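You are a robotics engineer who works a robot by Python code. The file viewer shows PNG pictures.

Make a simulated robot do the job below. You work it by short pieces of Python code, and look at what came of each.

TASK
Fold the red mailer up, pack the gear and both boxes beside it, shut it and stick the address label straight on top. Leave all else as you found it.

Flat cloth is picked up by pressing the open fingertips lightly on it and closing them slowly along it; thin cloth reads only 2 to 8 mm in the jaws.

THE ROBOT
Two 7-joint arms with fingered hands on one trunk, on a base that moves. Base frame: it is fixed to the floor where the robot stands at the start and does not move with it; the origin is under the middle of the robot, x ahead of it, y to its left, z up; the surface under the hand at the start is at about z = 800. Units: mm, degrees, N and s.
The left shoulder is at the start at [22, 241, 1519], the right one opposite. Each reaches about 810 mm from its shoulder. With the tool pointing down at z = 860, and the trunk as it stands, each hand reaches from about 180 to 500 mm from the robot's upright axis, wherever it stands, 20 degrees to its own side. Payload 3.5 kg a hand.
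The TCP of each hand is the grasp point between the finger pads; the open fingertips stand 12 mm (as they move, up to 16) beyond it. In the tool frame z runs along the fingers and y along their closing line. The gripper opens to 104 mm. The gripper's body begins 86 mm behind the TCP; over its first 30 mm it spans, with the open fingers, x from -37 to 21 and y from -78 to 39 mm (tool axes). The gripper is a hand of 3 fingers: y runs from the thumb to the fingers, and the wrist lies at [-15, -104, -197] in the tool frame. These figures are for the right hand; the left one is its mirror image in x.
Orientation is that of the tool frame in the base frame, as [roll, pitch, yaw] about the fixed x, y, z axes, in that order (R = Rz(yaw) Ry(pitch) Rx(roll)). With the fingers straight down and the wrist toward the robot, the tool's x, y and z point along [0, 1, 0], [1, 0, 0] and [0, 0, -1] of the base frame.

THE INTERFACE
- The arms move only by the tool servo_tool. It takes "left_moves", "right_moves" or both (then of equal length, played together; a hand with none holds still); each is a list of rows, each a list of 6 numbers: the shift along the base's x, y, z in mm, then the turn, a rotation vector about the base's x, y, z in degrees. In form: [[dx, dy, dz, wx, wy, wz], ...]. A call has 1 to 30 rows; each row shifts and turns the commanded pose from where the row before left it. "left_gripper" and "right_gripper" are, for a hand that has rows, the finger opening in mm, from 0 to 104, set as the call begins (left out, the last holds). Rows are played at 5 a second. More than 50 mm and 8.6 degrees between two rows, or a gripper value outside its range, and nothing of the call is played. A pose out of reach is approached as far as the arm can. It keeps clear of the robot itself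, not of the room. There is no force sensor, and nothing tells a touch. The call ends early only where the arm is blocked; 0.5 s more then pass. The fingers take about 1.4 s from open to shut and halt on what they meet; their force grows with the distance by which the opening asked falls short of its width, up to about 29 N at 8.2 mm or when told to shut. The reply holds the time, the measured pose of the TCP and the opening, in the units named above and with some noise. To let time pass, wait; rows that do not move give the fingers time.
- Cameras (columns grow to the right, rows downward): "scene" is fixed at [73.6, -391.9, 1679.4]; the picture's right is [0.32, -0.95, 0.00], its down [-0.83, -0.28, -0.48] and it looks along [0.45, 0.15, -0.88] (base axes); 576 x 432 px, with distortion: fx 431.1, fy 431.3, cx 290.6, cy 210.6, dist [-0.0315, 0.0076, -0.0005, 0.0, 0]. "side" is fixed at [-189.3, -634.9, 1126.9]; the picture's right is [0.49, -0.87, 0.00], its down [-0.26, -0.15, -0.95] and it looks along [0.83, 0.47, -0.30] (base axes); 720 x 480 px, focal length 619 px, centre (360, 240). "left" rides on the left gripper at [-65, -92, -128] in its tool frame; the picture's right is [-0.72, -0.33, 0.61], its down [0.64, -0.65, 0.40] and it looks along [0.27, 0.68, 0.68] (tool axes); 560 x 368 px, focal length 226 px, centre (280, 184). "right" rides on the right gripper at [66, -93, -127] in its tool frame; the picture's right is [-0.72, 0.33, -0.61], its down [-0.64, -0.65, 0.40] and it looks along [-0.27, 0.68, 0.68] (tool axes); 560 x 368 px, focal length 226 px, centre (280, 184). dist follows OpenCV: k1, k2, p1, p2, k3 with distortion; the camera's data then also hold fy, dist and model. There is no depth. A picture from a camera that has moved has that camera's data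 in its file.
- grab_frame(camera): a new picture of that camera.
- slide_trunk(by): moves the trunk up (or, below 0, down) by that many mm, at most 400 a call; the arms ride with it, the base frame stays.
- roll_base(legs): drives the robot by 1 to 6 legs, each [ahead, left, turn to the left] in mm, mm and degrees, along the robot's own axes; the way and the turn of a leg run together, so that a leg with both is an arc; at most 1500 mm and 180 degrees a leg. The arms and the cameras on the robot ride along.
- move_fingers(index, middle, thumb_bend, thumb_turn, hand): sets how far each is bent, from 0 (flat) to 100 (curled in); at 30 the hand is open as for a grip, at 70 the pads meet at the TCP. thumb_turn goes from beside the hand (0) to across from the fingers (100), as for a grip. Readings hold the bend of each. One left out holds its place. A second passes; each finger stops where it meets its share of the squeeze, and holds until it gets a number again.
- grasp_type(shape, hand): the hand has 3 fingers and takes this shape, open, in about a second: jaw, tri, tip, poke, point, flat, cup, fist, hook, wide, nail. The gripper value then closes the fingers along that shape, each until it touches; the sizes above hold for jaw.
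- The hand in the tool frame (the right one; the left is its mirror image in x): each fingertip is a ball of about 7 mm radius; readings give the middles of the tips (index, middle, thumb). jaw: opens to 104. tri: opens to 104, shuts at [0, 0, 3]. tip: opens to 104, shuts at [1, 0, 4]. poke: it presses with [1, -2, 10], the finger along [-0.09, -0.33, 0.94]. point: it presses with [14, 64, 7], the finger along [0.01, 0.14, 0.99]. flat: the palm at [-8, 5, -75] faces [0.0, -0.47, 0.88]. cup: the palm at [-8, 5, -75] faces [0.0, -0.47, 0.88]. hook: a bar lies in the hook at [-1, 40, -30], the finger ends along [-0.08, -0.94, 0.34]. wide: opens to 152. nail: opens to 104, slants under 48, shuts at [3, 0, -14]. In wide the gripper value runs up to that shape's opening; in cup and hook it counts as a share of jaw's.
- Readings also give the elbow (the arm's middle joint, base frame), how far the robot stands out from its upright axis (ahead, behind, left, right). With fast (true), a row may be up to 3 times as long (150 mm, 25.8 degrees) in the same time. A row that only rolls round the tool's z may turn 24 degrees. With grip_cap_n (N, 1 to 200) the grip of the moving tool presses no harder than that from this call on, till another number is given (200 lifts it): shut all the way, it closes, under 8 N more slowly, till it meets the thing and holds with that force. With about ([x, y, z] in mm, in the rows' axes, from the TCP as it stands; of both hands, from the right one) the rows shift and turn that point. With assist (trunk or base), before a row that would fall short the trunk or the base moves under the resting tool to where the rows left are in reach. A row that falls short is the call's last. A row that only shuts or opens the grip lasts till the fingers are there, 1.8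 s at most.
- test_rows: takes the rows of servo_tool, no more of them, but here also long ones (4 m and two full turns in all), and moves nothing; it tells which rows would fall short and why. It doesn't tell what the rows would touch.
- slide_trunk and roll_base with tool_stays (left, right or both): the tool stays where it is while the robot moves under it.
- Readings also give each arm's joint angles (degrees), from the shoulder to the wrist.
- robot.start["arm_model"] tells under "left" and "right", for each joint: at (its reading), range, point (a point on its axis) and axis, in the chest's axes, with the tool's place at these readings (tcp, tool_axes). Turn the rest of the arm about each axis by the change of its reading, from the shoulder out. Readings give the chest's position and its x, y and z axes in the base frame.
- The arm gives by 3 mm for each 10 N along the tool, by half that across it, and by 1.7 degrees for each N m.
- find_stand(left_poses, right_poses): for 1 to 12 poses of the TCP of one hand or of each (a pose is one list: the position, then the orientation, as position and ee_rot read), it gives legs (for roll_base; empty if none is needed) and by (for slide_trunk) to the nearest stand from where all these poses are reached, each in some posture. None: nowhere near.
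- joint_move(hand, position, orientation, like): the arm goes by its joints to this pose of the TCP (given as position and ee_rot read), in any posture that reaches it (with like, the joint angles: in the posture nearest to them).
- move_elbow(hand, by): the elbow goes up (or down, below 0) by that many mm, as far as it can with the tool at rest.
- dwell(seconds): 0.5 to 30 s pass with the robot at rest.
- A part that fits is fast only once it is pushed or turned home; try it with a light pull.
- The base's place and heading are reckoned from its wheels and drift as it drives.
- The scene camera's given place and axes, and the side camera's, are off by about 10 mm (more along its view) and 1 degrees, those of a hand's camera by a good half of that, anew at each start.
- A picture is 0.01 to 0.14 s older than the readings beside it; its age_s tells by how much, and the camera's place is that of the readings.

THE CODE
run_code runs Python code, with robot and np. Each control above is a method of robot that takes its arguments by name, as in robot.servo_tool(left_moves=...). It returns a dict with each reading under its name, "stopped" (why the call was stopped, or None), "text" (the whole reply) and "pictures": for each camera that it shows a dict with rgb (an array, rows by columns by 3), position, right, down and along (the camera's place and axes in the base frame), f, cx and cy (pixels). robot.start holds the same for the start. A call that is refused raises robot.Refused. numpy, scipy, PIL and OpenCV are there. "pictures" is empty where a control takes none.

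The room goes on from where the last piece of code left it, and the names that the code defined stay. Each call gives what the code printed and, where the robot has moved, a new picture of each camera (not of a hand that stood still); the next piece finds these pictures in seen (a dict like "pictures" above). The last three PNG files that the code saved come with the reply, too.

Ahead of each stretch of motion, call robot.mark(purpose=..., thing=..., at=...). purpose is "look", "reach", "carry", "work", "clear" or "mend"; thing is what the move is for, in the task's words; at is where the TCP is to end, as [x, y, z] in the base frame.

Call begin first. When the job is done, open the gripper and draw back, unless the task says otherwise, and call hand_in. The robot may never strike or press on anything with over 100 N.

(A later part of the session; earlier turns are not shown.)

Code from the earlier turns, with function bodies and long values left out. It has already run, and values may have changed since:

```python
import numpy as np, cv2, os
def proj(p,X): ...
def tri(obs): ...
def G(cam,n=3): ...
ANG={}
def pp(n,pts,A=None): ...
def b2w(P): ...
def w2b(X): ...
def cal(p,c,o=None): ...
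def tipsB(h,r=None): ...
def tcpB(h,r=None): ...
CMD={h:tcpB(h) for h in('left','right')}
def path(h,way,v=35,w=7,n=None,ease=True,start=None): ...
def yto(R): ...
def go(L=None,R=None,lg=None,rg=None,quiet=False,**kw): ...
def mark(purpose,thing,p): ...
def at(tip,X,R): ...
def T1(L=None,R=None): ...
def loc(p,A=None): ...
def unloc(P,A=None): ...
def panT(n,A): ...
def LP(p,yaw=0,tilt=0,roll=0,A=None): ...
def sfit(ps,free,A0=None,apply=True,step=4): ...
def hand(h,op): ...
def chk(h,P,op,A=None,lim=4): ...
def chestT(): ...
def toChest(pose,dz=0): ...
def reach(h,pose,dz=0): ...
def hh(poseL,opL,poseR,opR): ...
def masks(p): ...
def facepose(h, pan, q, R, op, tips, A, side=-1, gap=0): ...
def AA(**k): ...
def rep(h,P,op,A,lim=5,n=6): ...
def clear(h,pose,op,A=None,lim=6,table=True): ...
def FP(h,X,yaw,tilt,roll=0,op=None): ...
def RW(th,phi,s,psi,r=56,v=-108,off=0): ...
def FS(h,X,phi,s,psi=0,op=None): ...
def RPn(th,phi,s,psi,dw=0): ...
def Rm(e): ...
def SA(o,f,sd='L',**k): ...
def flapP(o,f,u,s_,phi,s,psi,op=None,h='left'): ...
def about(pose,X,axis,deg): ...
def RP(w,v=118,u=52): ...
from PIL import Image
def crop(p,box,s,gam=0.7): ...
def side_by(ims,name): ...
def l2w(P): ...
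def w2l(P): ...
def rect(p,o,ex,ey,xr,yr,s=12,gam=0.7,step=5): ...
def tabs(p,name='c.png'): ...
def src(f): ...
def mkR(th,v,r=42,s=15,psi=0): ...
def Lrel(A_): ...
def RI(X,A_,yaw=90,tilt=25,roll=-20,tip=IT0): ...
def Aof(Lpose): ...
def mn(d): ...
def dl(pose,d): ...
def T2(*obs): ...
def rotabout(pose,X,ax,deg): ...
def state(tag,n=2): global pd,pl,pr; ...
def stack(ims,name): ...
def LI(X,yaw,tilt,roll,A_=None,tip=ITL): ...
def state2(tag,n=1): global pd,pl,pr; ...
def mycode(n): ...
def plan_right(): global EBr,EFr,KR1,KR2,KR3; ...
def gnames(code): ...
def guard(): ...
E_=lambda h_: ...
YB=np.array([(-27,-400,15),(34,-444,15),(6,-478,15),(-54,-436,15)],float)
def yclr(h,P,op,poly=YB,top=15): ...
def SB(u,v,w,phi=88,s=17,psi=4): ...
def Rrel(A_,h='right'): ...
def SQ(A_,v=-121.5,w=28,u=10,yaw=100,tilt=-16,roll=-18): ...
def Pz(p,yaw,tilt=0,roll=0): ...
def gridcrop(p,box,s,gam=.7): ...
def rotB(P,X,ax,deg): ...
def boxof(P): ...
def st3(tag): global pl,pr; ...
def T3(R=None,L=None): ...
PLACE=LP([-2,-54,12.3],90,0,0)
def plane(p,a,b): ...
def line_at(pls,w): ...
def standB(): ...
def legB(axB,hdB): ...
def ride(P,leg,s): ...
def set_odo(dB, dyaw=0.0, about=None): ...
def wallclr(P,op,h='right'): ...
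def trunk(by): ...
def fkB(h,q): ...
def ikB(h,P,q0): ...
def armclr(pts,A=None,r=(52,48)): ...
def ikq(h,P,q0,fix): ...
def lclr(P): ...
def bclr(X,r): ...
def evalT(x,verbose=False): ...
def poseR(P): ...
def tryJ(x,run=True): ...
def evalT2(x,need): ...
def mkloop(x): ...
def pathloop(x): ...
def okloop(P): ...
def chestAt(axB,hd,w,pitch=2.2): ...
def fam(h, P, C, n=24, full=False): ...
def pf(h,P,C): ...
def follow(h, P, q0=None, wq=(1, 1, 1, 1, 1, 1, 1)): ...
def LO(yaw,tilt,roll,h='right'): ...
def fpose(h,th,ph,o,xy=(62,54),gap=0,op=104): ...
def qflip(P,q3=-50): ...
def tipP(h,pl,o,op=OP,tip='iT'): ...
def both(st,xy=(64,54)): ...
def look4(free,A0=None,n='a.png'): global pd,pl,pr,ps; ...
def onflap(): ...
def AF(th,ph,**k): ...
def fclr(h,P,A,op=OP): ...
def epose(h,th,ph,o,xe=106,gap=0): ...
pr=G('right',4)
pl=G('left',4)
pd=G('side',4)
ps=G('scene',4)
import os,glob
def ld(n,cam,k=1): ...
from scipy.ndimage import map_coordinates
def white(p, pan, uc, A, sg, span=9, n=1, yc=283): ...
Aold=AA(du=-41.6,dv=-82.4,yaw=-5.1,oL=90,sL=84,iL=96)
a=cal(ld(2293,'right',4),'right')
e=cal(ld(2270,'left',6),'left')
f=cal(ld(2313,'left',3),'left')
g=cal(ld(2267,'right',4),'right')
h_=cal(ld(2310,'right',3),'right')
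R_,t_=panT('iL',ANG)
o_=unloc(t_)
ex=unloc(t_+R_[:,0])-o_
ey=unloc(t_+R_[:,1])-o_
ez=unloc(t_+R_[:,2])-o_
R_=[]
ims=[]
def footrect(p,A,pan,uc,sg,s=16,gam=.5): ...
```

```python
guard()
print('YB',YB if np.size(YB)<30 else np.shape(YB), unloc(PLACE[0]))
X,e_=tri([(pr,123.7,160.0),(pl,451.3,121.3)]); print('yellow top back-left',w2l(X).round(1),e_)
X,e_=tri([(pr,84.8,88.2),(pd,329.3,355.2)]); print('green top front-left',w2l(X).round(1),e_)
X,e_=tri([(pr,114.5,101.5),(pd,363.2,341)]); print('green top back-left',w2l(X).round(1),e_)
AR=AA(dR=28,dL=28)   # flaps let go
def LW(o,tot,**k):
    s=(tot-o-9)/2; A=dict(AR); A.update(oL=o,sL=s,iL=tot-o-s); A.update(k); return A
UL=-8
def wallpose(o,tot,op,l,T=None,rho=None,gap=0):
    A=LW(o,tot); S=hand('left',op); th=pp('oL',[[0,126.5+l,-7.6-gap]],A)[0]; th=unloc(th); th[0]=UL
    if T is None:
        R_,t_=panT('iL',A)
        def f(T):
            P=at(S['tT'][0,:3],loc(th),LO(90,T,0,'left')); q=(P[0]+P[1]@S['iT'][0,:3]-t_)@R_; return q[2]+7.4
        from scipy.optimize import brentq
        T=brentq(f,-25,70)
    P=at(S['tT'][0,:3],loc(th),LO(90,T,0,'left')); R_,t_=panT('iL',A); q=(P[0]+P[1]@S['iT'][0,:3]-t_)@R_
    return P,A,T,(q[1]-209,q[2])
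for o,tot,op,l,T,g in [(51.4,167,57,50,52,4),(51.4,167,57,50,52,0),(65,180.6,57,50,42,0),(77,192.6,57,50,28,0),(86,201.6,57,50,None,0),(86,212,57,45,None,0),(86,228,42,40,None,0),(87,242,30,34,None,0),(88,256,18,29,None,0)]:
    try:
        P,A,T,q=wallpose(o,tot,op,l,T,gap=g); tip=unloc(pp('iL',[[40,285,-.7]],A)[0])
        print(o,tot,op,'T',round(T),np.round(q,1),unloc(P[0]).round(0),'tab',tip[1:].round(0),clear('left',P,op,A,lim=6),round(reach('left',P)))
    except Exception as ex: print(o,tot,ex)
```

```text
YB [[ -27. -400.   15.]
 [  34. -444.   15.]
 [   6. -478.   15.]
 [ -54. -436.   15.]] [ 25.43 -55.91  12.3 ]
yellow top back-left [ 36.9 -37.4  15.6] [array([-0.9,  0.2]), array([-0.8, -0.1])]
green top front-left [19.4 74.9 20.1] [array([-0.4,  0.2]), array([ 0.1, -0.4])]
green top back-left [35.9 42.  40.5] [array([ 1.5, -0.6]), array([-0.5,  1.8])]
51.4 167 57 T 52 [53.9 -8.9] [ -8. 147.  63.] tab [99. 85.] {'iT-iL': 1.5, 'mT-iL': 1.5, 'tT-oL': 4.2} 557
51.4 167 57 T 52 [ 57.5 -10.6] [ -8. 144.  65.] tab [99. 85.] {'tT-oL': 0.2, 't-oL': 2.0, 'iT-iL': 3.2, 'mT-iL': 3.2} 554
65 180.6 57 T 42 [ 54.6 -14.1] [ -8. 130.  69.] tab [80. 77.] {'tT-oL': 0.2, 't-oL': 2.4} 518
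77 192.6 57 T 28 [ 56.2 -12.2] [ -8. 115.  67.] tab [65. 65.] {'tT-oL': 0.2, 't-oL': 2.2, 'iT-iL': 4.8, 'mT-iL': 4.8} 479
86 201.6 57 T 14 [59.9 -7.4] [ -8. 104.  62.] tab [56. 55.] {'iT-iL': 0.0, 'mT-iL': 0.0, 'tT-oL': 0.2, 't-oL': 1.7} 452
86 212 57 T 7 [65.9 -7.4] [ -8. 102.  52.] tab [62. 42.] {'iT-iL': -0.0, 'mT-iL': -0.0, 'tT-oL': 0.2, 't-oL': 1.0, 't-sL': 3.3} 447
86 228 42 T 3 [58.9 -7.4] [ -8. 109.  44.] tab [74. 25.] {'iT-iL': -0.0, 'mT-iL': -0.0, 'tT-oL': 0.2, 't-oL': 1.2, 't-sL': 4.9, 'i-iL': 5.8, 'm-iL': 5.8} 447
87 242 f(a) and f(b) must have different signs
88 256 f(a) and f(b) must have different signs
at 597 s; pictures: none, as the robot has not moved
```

```python
guard()
def relpose(h,th,ph,gap):
    # keep the present contact on the edge while the flap swings back
    n='dR' if h=='right' else 'dL'; s=1 if h=='right' else -1
    E0=pp(n,[[261,-s*181]],ANG)[0]; E1=pp(n,[[261,-s*181]],AF(th,ph))[0]
    return dl((CMD[h][0]+E1-E0,CMD[h][1]),[0,-s*gap,0])
th0=ANG['lid']+ANG['B']-90
REL={h:[relpose(h,th0,35,0),relpose(h,th0,27,1),dl(relpose(h,th0,25,10),[-4,0,0])] for h in('left','right')}
Rr=path('right',REL['right'],v=9); Lr=path('left',REL['left'],n=len(Rr))
L0_=wallpose(51.4,167,57,50,52,gap=4)[0]; back=(L0_[0]-L0_[1][:,2]*45,L0_[1])
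wl=[LP([8,218,122],-62,42,4),back,L0_]
HOLD=LP([-22,-57,24.5],88,0,0)
wr=[LP([2,-195,132],55,25,-5),LP([-18,-115,118],76,10,-2),LP([-22,-62,70],86,2,0),dl(HOLD,[0,0,7])]
Ra=path('right',wr,v=26,w=6,start=Rr[-1]); La=path('left',wl,n=len(Ra),start=Lr[-1]); print(len(Rr),len(Ra))
FR=follow('right',Rr+Ra)[len(Rr):]; FL=follow('left',Lr+La)[len(Rr):]
for i,(a,b) in enumerate(zip(La,Ra)):
    ol=max(57,98-15*i); orr=max(15,98-15*i)
    print(i,unloc(b[0]).round(0),FR[i][0].round(0),clear('right',b,orr,AR,lim=10),'| L',unloc(a[0]).round(0),FL[i][0].round(0),round(FL[i][1]),clear('left',a,ol,AR,lim=8),armclr(fkB('right',FR[i][0])[1],AR)[1])
print(T1(Lr+La,Rr+Ra))
```

```text
5 14
0 [  26. -221.  128.] [ -7.  60. -31. 112. 119.   0. -83.] {'i-dR': 0.4, 'iT-dR': 0.7} | L [ 30. 224. 125.] [ -15.   17.    8.  109. -101.   45.  107.] 0 {'i-dL': 5.1, 'iT-dL': 5.8} 202
1 [  17. -214.  130.] [ -2.  65. -39. 114. 121.   0. -82.] {'iT-dR': 5.5, 'i-dR': 6.4, 'm-dR': 7.9, 'mT-dR': 8.0} | L [ 25. 224. 125.] [-15.  18.   9. 107. -95.  49. 102.] 0 {} 202
2 [   8. -205.  131.] [  8.  68. -50. 115. 122.   0. -80.] {'mT-dR': 9.5, 'm-dR': 10.0} | L [ 20. 222. 124.] [-14.  18.   9. 104. -89.  53.  97.] 0 {} 198
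3 [   1. -194.  132.] [ 25.  71. -68. 115. 125.   0. -79.] {} | L [ 15. 221. 124.] [-12.  19.  10. 101. -84.  58.  93.] 0 {} 190
4 [  -4. -179.  131.] [ 51.  70. -95. 116. 132.   3. -83.] {} | L [ 10. 219. 123.] [-10.  20.   9.  96. -80.  63.  89.] 0 {} 176
5 [  -9. -162.  129.] [  70.   65. -116.  116.  139.    4.  -86.] {} | L [  6. 217. 121.] [ -7.  21.   8.  92. -76.  69.  86.] 0 {} 160
6 [ -14. -144.  125.] [  82.   58. -129.  116.  144.    5.  -86.] {} | L [  2. 213. 118.] [ -4.  22.   7.  86. -74.  75.  83.] 0 {} 140
7 [ -17. -125.  121.] [  88.   50. -136.  115.  147.    5.  -85.] {} | L [ -1. 209. 114.] [  0.  23.   5.  80. -72.  81.  80.] 0 {} 120
8 [ -19. -106.  114.] [  91.   42. -139.  112.  150.    5.  -84.] {} | L [ -4. 202. 108.] [  5.  23.   2.  73. -71.  86.  77.] 0 {} 99
9 [-20. -84. 100.] [  91.   34. -141.  109.  152.    5.  -83.] {} | L [ -6. 195. 102.] [  9.  22.  -0.  66. -71.  91.  74.] 0 {} 77
10 [-22. -68.  82.] [  90.   28. -142.  104.  153.    3.  -82.] {} | L [ -7. 188.  95.] [ 14.  21.  -3.  58. -72.  96.  70.] 0 {} 57
11 [-22. -61.  65.] [  89.   24. -142.  100.  154.    2.  -82.] {} | L [ -8. 178.  87.] [ 17.  20.  -5.  52. -73.  98.  67.] 0 {} 43
12 [-22. -58.  48.] [  86.   22. -142.   97.  153.    1.  -82.] {} | L [ -8. 163.  75.] [ 18.  18.  -6.  49. -74.  97.  64.] 0 {} 33
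13 [-22. -57.  32.] [  83.   21. -142.   93.  153.   -0.  -83.] {} | L [ -8. 147.  63.] [ 19.  16.  -7.  46. -75.  96.  62.] 0 {'iT-iL': 1.4, 'mT-iL': 1.4, 'tT-oL': 4.2, 't-oL': 6.0, 'i-iL': 7.8, 'm-iL': 7.8} 25
every row is in reach
at 597 s; pictures: scene, side
```

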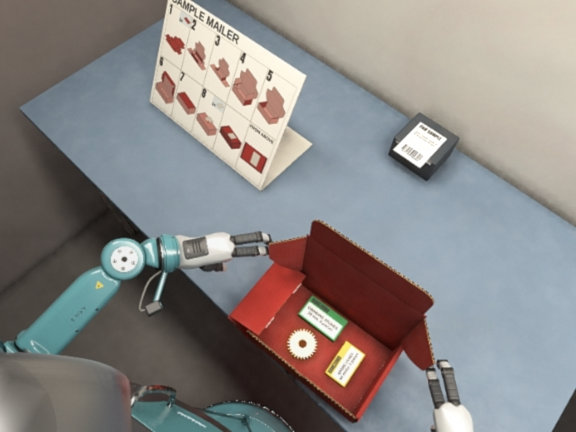

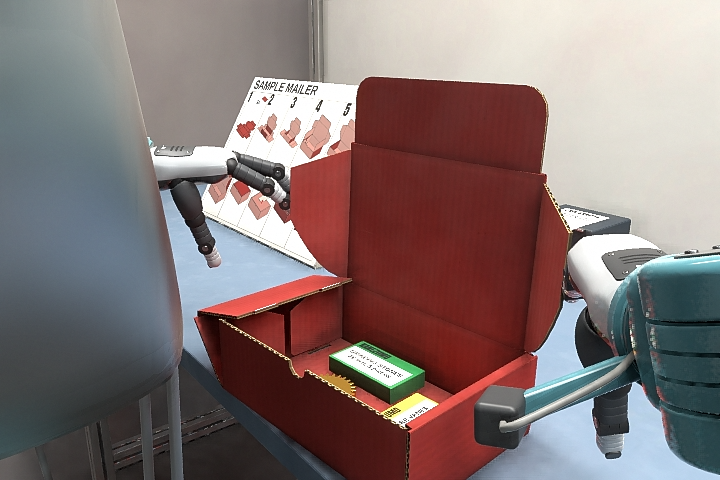

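```python
guard()
wr=[LP([4,-215,130],47,17,4),LP([-14,-160,122],58,4,5),LP([-20,-100,110],70,0,2),LP([-22,-62,70],76,0,0),LP([-22,-57,31.5],77,0,0)]
HOLD=LP([-22,-57,24.5],77,0,0)
Ra=path('right',wr,v=26,w=6,start=Rr[-1]); La=path('left',wl,n=len(Ra),start=Lr[-1]); print(len(Rr),len(Ra))
FR=follow('right',Rr+Ra)[len(Rr):]
for i,b in enumerate(Ra):
    orr=max(15,98-15*i)
    print(i,unloc(b[0]).round(0),FR[i][0].round(0),clear('right',b,orr,AR,lim=10),armclr(fkB('right',FR[i][0])[1],AR))
print(T1(Lr+La,Rr+Ra))
```

```text
5 15
0 [  28. -226.  127.] [ -4.  63. -35. 112. 122.   2. -82.] {'i-dR': 6.9, 'iT-dR': 8.1} ('fore-dR', 203)
1 [  22. -225.  128.] [  6.  68. -47. 114. 129.   4. -82.] {'iT-dR': 9.5, 'i-dR': 9.5} ('fore-dR', 203)
2 [  16. -223.  129.] [ 21.  72. -64. 114. 137.   4. -85.] {} ('fore-dR', 201)
3 [   9. -219.  130.] [ 43.  74. -86. 115. 147.   4. -88.] {} ('fore-dR', 197)
4 [   3. -214.  130.] [  66.   72. -111.  115.  155.    3.  -90.] {} ('fore-dR', 190)
5 [  -4. -200.  128.] [  85.   66. -131.  116.  162.    6.  -92.] {} ('fore-dR', 175)
6 [ -11. -178.  125.] [  94.   56. -142.  117.  164.    9.  -87.] {} ('fore-dR', 153)
7 [ -15. -154.  121.] [  98.   47. -147.  116.  164.   10.  -82.] {} ('fore-dR', 131)
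8 [ -17. -128.  117.] [  98.   40. -147.  115.  164.   11.  -81.] {} ('fore-dR', 112)
9 [ -20. -104.  111.] [  98.   33. -147.  113.  164.   11.  -80.] {} ('fore-dR', 95)
10 [-21. -84. 100.] [  96.   28. -147.  111.  164.   12.  -79.] {} ('fore-dR', 83)
11 [-22. -68.  82.] [  94.   23. -147.  108.  164.   13.  -79.] {} ('fore-dR', 71)
12 [-22. -61.  65.] [  91.   21. -146.  104.  163.   12.  -80.] {} ('fore-dR', 60)
13 [-22. -58.  48.] [  87.   20. -145.  101.  161.   12.  -80.] {} ('fore-dR', 51)
14 [-22. -57.  31.] [  84.   20. -144.   97.  160.   11.  -81.] {} ('fore-dR', 44)
right hand would fall short: row 14 (row 14: joint 3, 5 at its end (1 is at the shoulder); short by 17.0 mm and 4.0 degrees; another posture of the arm reaches the last pose; with assist the robot looks for a place from which the rows are in reach)
at 597 s; pictures: scene, side
```

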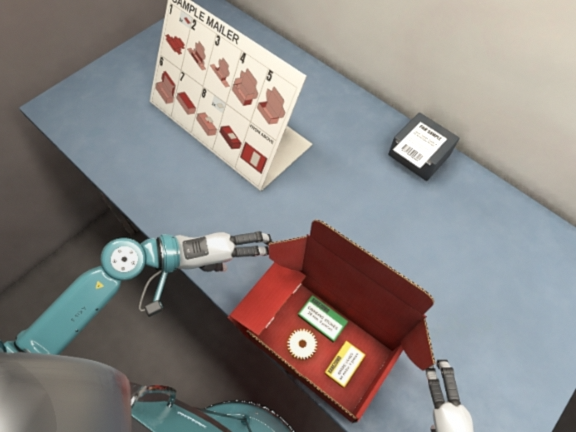

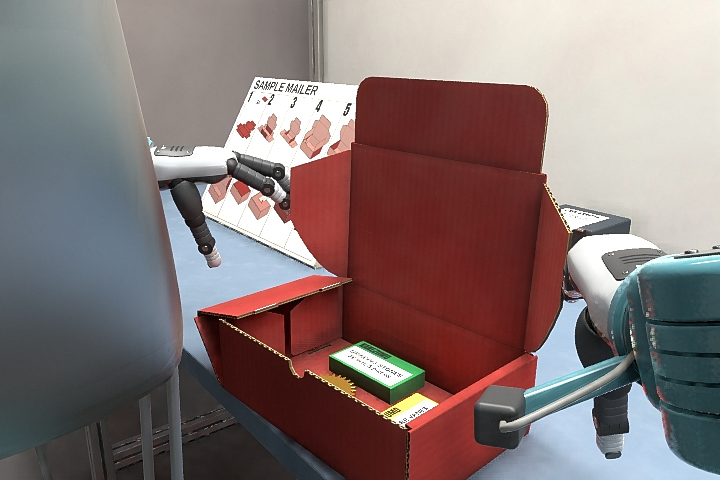

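```python
guard()
out=[]
for o1,o2 in [((50,26,10),(62,14,14)),((52,30,8),(66,18,12)),((55,30,5),(70,18,8)),((50,28,15),(64,16,18))]:
    wr=[LP([24,-228,127],*o1),LP([-2,-188,128],*o2),LP([-18,-110,112],78,6,6),LP([-22,-62,70],82,1,1),LP([-22,-57,31.5],83,0,0)]
    Ra=path('right',wr,v=26,w=6,start=Rr[-1]); FR=follow('right',Rr+Ra)[len(Rr):]
    print(o1,o2,len(Ra),[ (int(q[2]),int(q[4]),int(q[5])) for q,e in FR[::2]],FR[-1][0].round(0),min(min(clear('right',b,max(15,98-15*i),AR,lim=30).values(),default=30) for i,b in enumerate(Ra)),armclr(fkB('right',FR[-1][0])[1],AR))
```

```text
(50, 26, 10) (62, 14, 14) 17 [(-27, 119, -4), (-29, 122, -14), (-31, 124, -28), (-40, 115, -36), (-48, 101, -43), (-55, 84, -48), (-60, 70, -51), (-64, 62, -51), (-66, 61, -48)] [ 32.  33. -66.  95.  62. -48. -37.] 9.1 ('fore-dR', 34)
(52, 30, 8) (66, 18, 12) 17 [(-25, 119, -5), (-23, 123, -18), (-25, 127, -33), (-34, 118, -40), (-43, 105, -46), (-51, 84, -50), (-57, 70, -53), (-61, 61, -53), (-62, 60, -49)] [ 30.  32. -63.  95.  61. -50. -38.] 8.8 ('fore-dR', 34)
(55, 30, 5) (70, 18, 8) 17 [(-24, 119, -6), (-23, 122, -19), (-24, 126, -34), (-33, 117, -40), (-42, 103, -46), (-50, 83, -50), (-56, 69, -54), (-60, 61, -53), (-62, 60, -50)] [ 29.  32. -62.  95.  61. -50. -39.] 8.3 ('fore-dR', 34)
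(50, 28, 15) (64, 16, 18) 18 [(-25, 119, -5), (-25, 123, -16), (-27, 126, -30), (-33, 124, -42), (-42, 113, -48), (-49, 95, -49), (-56, 76, -52), (-60, 65, -52), (-63, 61, -50)] [ 30.  33. -64.  95.  61. -49. -38.] 9.3 ('fore-dR', 34)
at 597 s; pictures: none, as the robot has not moved
```

```python
guard()
HOLD=LP([-22,-57,24.5],83,0,0)
wr=[LP([24,-228,127],52,30,8),LP([-2,-188,128],66,18,12),LP([-18,-110,112],78,6,6),LP([-22,-62,70],82,1,1),dl(HOLD,[0,0,8])]
Ra=path('right',wr,v=26,w=6,start=Rr[-1]); La=path('left',wl,n=len(Ra),start=Lr[-1])
t=T1(Lr+La,Rr+Ra); print(t)
if 'every row' in t:
    mark('mend','left side wall of the mailer',L0_[0])
    go(Lr,Rr,quiet=True)
    go(La,Ra,lg=57,rg=15)
    look4(['du','dv','yaw','lid','dR','dL','oL','iL'],dict(dR=28,dL=28))
    print(unloc(tipsB('left')).round(1),unloc(tipsB('right')).round(1))
```

```text
every row is in reach
left tcp [-65.87  66.95  60.9 ] ytr [-94.6  52.    0. ] err [ 0.33 -0.83 -1.76] 0.11 open 55.2 q [20.0, 17.0, -10.9, 44.6, -71.6, 94.8, 60.7]
   tips [[-74.2, 43.5, 86.4], [-57.6, 41.2, 86.4], [-64.1, 87.1, 30.9]] tool [[-6.4, 34.9, 3.3], [10.3, 35.5, 4.0], [0.1, -36.1, 2.6]] [49.0, 48.0, 50.0, 100.0]
right tcp [ -97.49 -133.85   30.8 ] ytr [78.6 -0.1  0.5] err [-1.35  0.87 -1.7 ] 0.52 open 14.4 q [32.9, 33.7, -67.7, 95.3, 62.7, -47.3, -36.3]
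   tips [[-100.2, -119.3, 26.7], [-83.5, -122.1, 26.8], [-100.7, -148.3, 27.6]] tool [[5.5, 13.7, 4.1], [-11.4, 14.3, 3.9], [0.3, -14.8, 3.2]] [65.0, 64.0, 65.0, 100.0]
chest [-416.13  -44.5   527.4 ] pitch 2.8 t 602.2
{'du': -69.9, 'dv': -80.1, 'yaw': -4.3, 'lid': 3.6, 'dR': 22.9, 'dL': 32.6, 'oL': 49.5, 'iL': 62.7} cost 1961 -> 1486
theta -0.4
[[-13.6 122.9  86.4]
 [  3.1 121.9  86.4]
 [ -6.9 167.1  30.9]] [[-27.3 -41.4  26.7]
 [-10.4 -42.9  26.8]
 [-25.6 -70.3  27.6]]
at 602 s; pictures: scene, right, left, side, a.png, b.png, c.png
```

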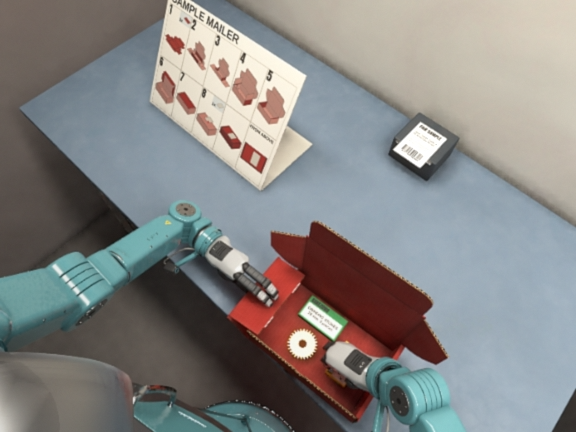

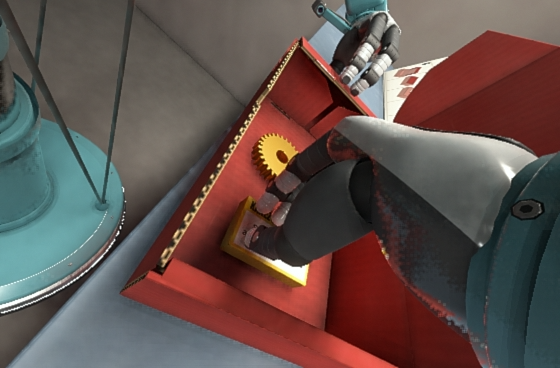

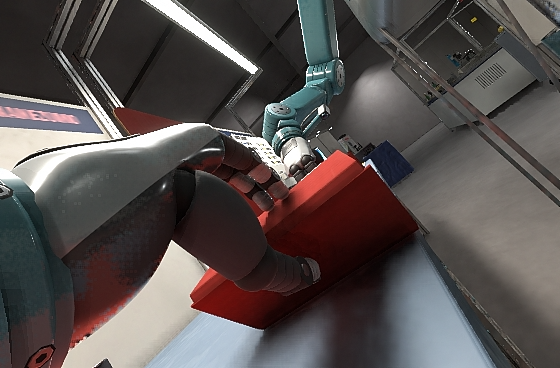

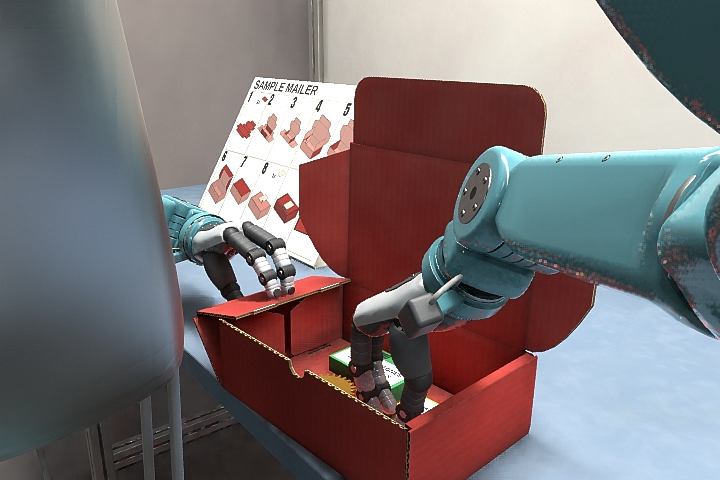

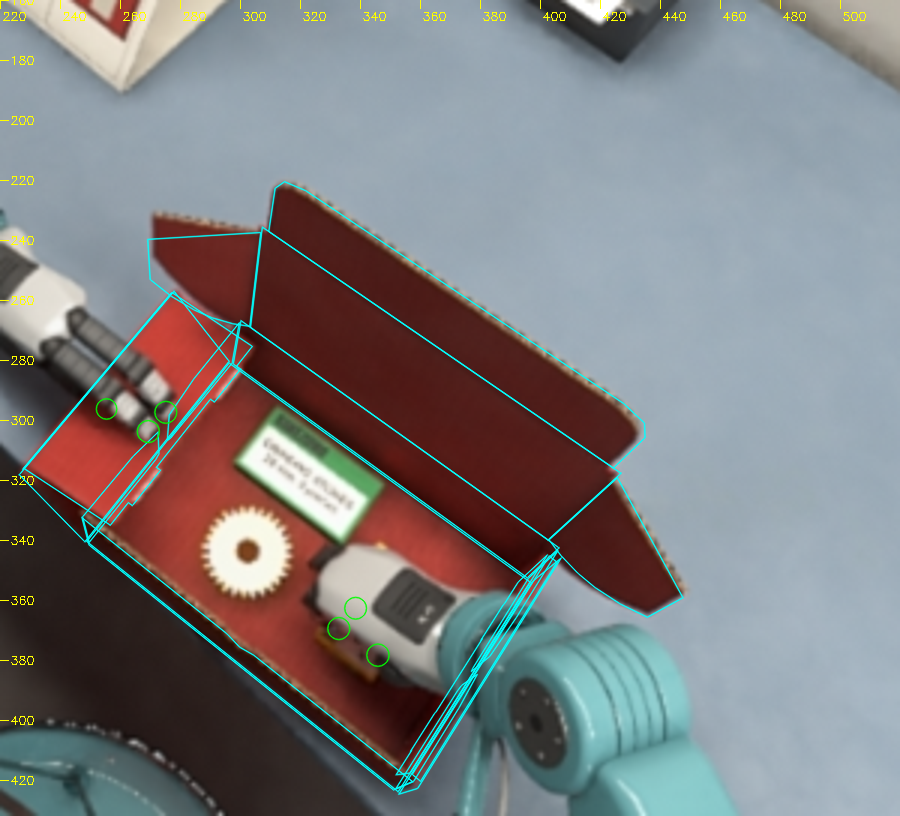

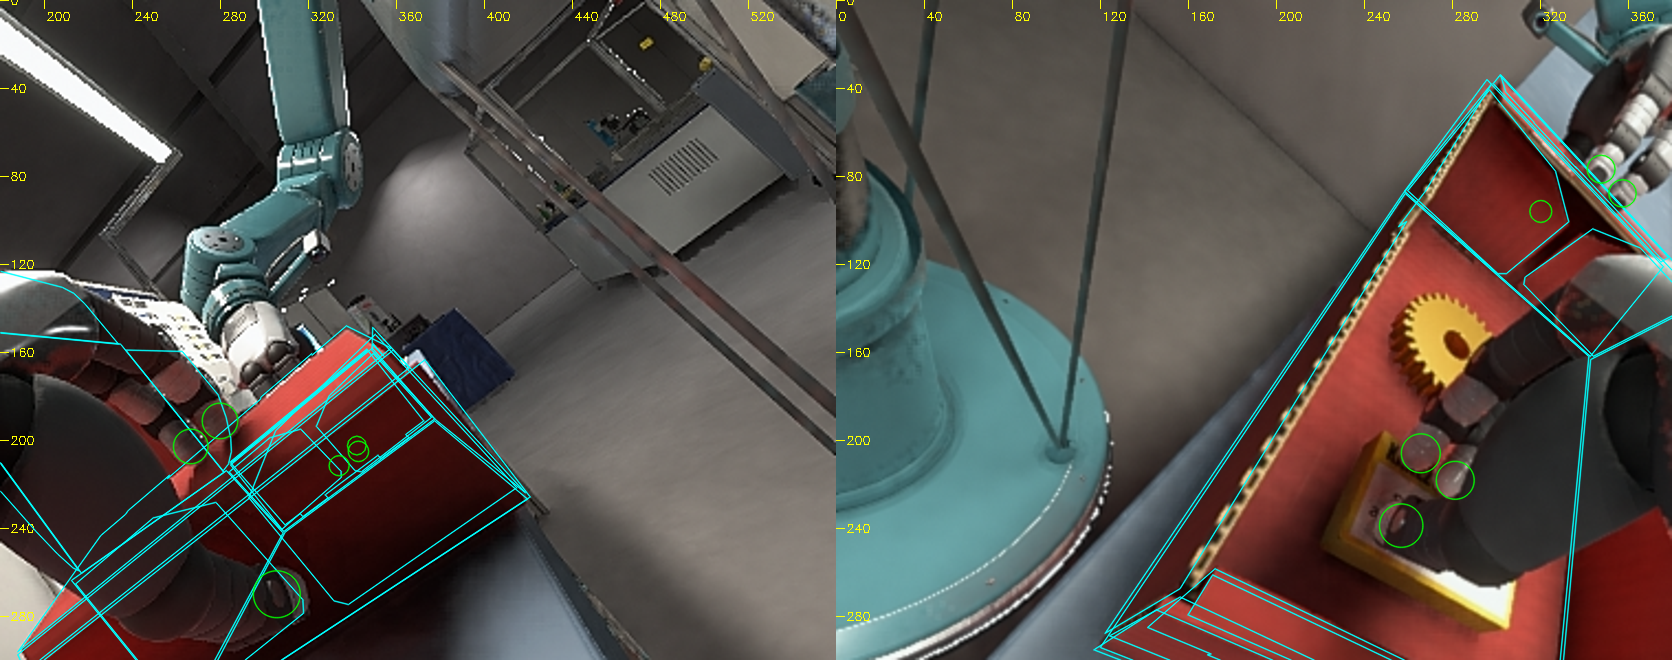

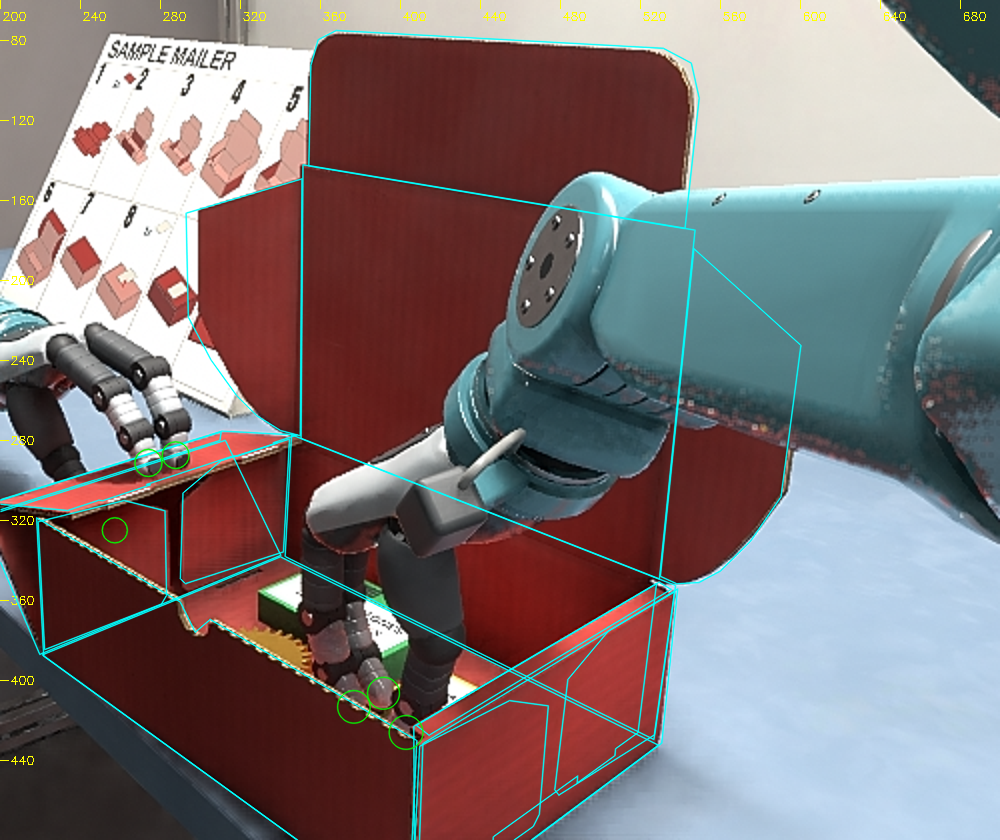

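```python
guard()
ANG.update(dL=23,dR=23,oL=51); AR=AA()
wl=[dl(wallpose(o,tot,57,l,T)[0],[0,0,1.7]) for o,tot,l,T in [(51.4,167,50,52),(65,180.6,50,43),(77,192.6,50,30),(85,200.6,50,17),(86,212,45,None)]]
La=path('left',wl,v=9,w=5); print(len(La),T1(L=La))
mark('mend','left side wall of the mailer',La[-1][0])
Rh=path('right',[HOLD],n=2)
go([CMD['left']]+La,Rh)
look4(['du','dv','yaw','oL','iL'],dict(oL=86,sL=58,iL=68))
print(unloc(tipsB('left')).round(1),unloc(tipsB('right')).round(1))
```

```text
12 every row is in reach
left tcp [-71.01  21.21  51.9 ] ytr [-94.21   7.     0.1 ] err [-0.86 -1.28 -2.21] 0.17 open 55.7 q [15.2, 21.7, -29.6, 91.3, -114.9, 72.5, 111.7]
   tips [[-80.0, -13.3, 52.9], [-63.4, -15.2, 52.3], [-68.8, 57.4, 45.8]] tool [[-6.4, 34.9, 3.3], [10.3, 35.5, 4.0], [-0.5, -36.7, 1.6]] [49.0, 48.0, 50.0, 100.0]
right tcp [ -96.51 -133.2    29.7 ] ytr [78.4  0.   0.1] err [-0.37  1.51  5.2 ] 0.15 open 14.5 q [32.9, 33.2, -67.7, 94.5, 62.4, -47.0, -36.4]
   tips [[-98.9, -116.1, 25.9], [-82.5, -121.5, 25.8], [-99.8, -147.6, 26.5]] tool [[5.8, 16.3, 3.8], [-11.4, 14.3, 3.9], [0.3, -14.8, 3.2]] [63.0, 64.0, 65.0, 100.0]
chest [-418.46  -42.89  527.7 ] pitch 2.7 t 606.1
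{'du': -69.9, 'dv': -79.7, 'yaw': -4.4, 'oL': 84.9, 'iL': 72.1} cost 1340 -> 1257
theta -0.4
[[-15.1  65.5  52.9]
 [  1.6  64.9  52.3]
 [ -9.4 136.8  45.8]] [[-26.2 -38.5  25.9]
 [ -9.3 -42.6  25.8]
 [-24.6 -70.   26.5]]
at 606 s; pictures: scene, left, side, a.png, b.png, c.png
```

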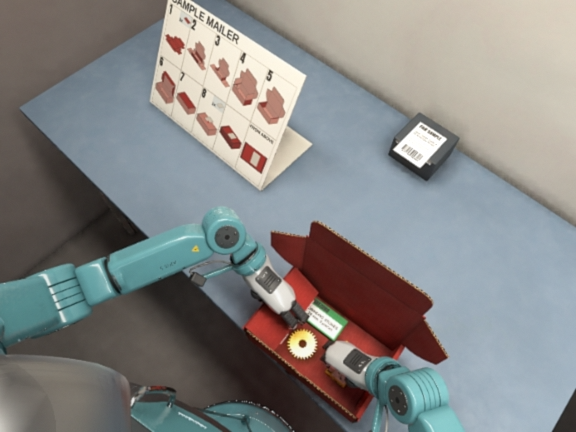

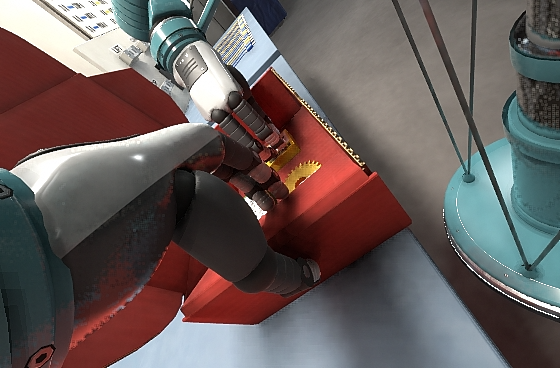

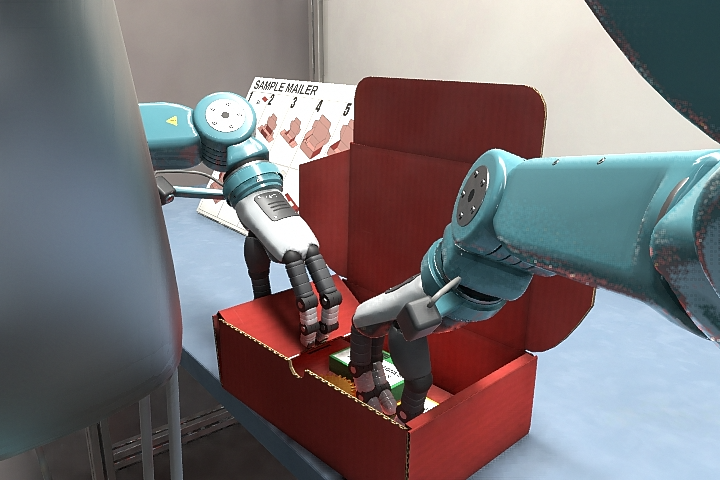

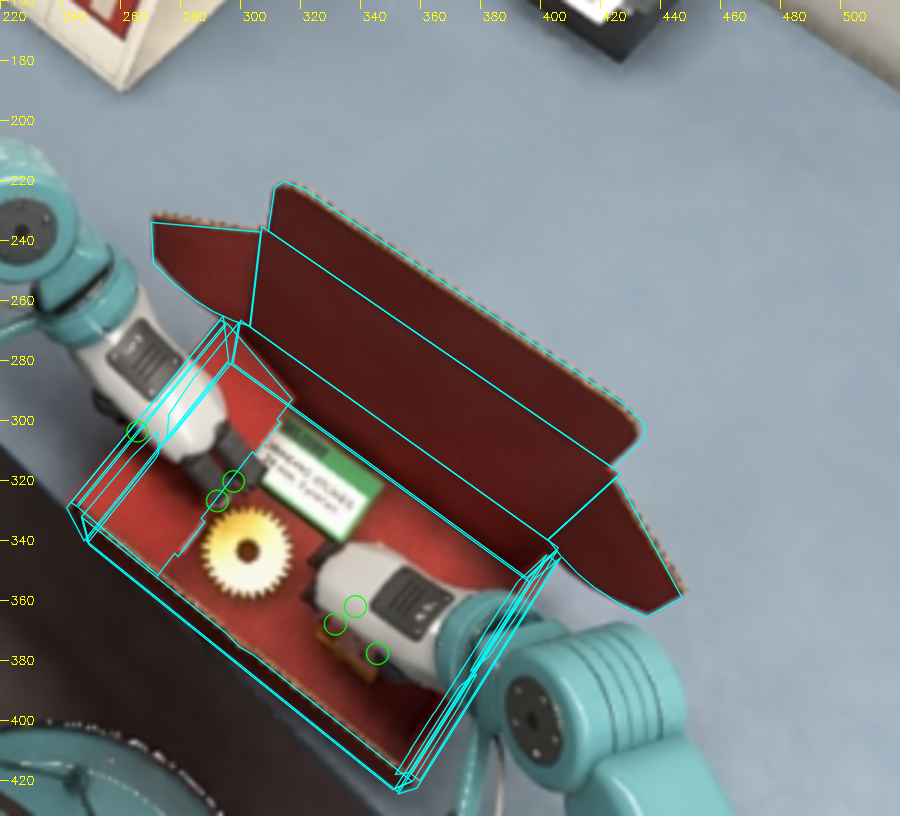

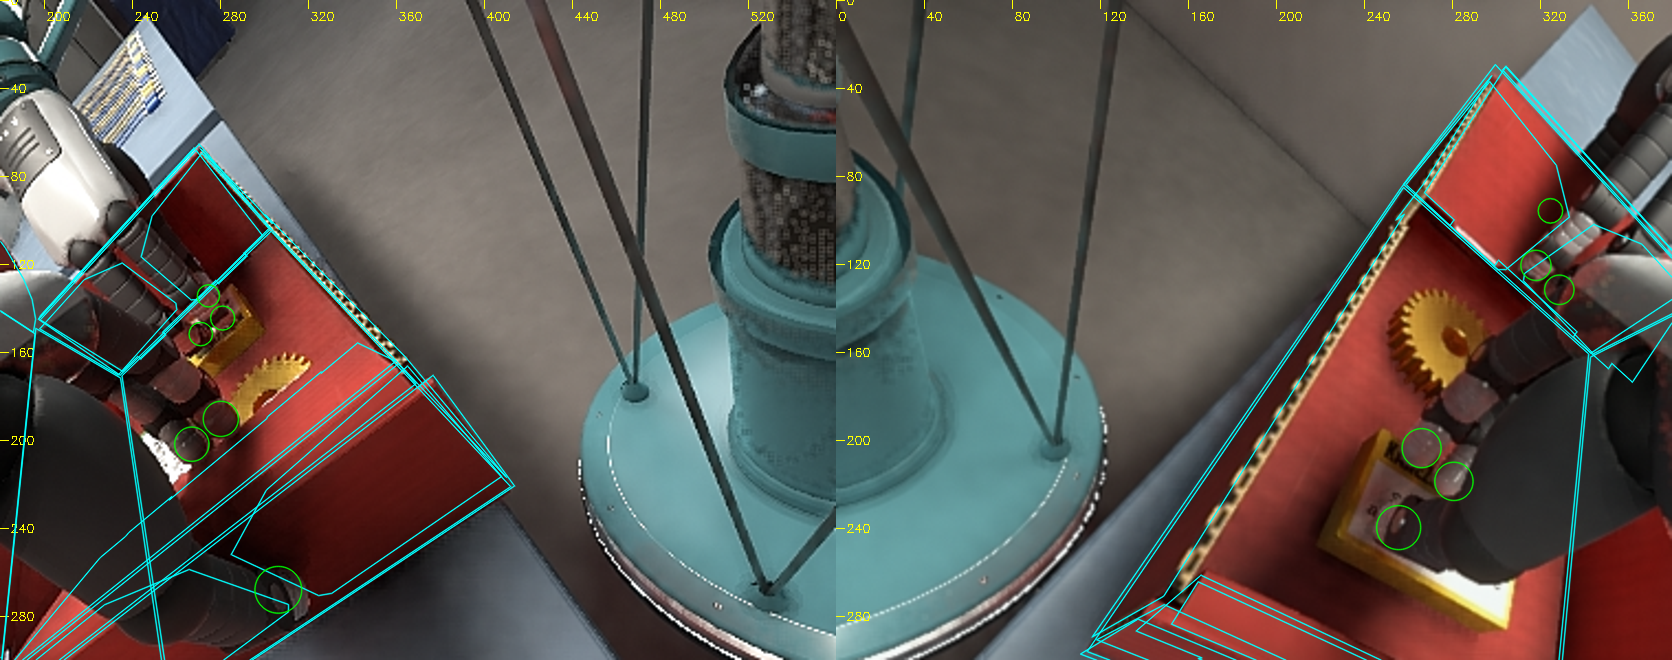

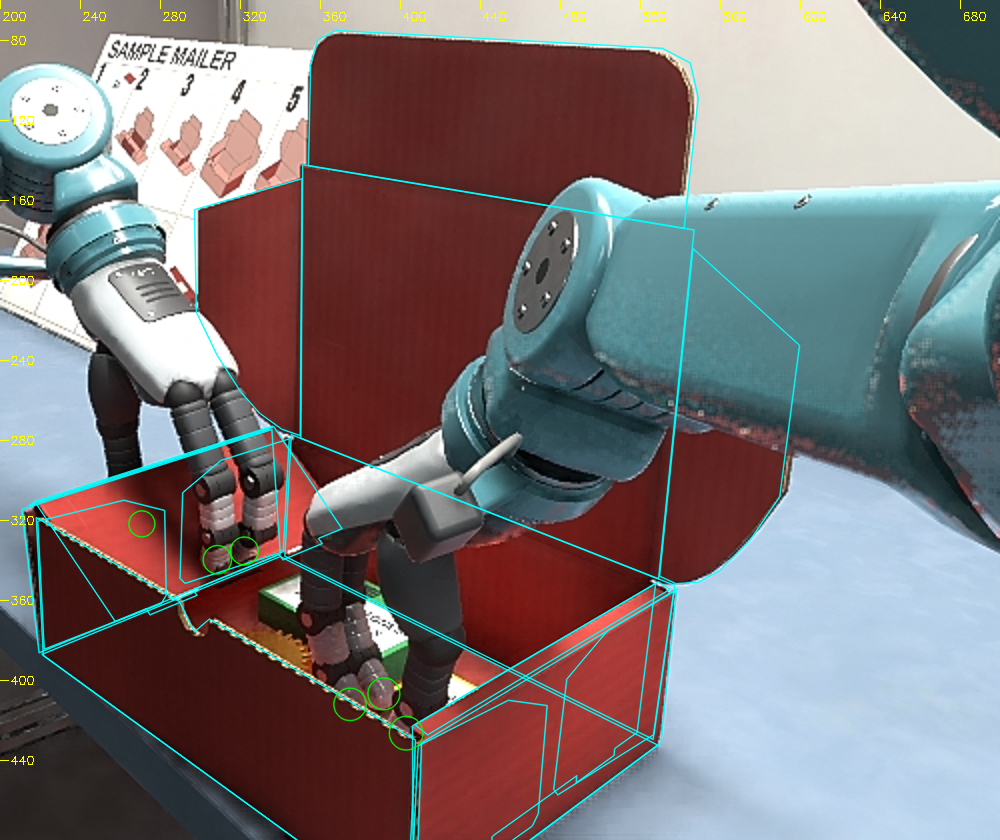

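```python
guard()
ANG.update(du=-69.9,dv=-79.8,yaw=-4.4)
mark('mend','left side wall of the mailer',loc([UL,122.5,29]))
go(path('left',[LP([UL,110,46],-90,3)],n=2),[dl(HOLD,[0,0,2])],lg=42,quiet=True); print(unloc(tipsB('left')).round(1).tolist(),(tcpB('left')[0]-CMD['left'][0]).round(1))
go(path('left',[LP([UL,115.3,39.5],-90,1)],n=2),lg=29,quiet=True); print(unloc(tipsB('left')).round(1).tolist(),(tcpB('left')[0]-CMD['left'][0]).round(1))
pdm=G('side',2)
if unloc(tipsB('left'))[0][1]>88:
    go(path('left',[LP([UL,120,32],-90,0)],n=2),lg=17,quiet=True); print(unloc(tipsB('left')).round(1).tolist())
    go(path('left',[LP([UL,123,30],-90,0)],n=2)+[LP([UL,123,30],-90,0)]*2,lg=0,grip_cap_n=200); print(unloc(tipsB('left')).round(1).tolist())
pr=G('right',3); pl=G('left',3); pd=G('side',3); ps=G('scene',2)
side_by([crop(pdm,(205,250,400,400),5,.7),crop(pd,(205,250,400,400),5,.7)],'a.png')
side_by([crop(pr,(230,10,400,180),5,.6),crop(pl,(250,120,440,310),5,.6)],'b.png')
```

```text
[[-13.7, 77.1, 45.0], [3.0, 75.7, 45.1], [-8.2, 136.5, 42.8]] [ 0.  -2.2  0.8]
[[-13.9, 81.0, 36.9], [3.7, 80.1, 36.6], [-7.6, 139.8, 36.7]] [-0.2 -3.8  0.2]
at 612 s; pictures: scene, left, side, a.png, b.png
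```

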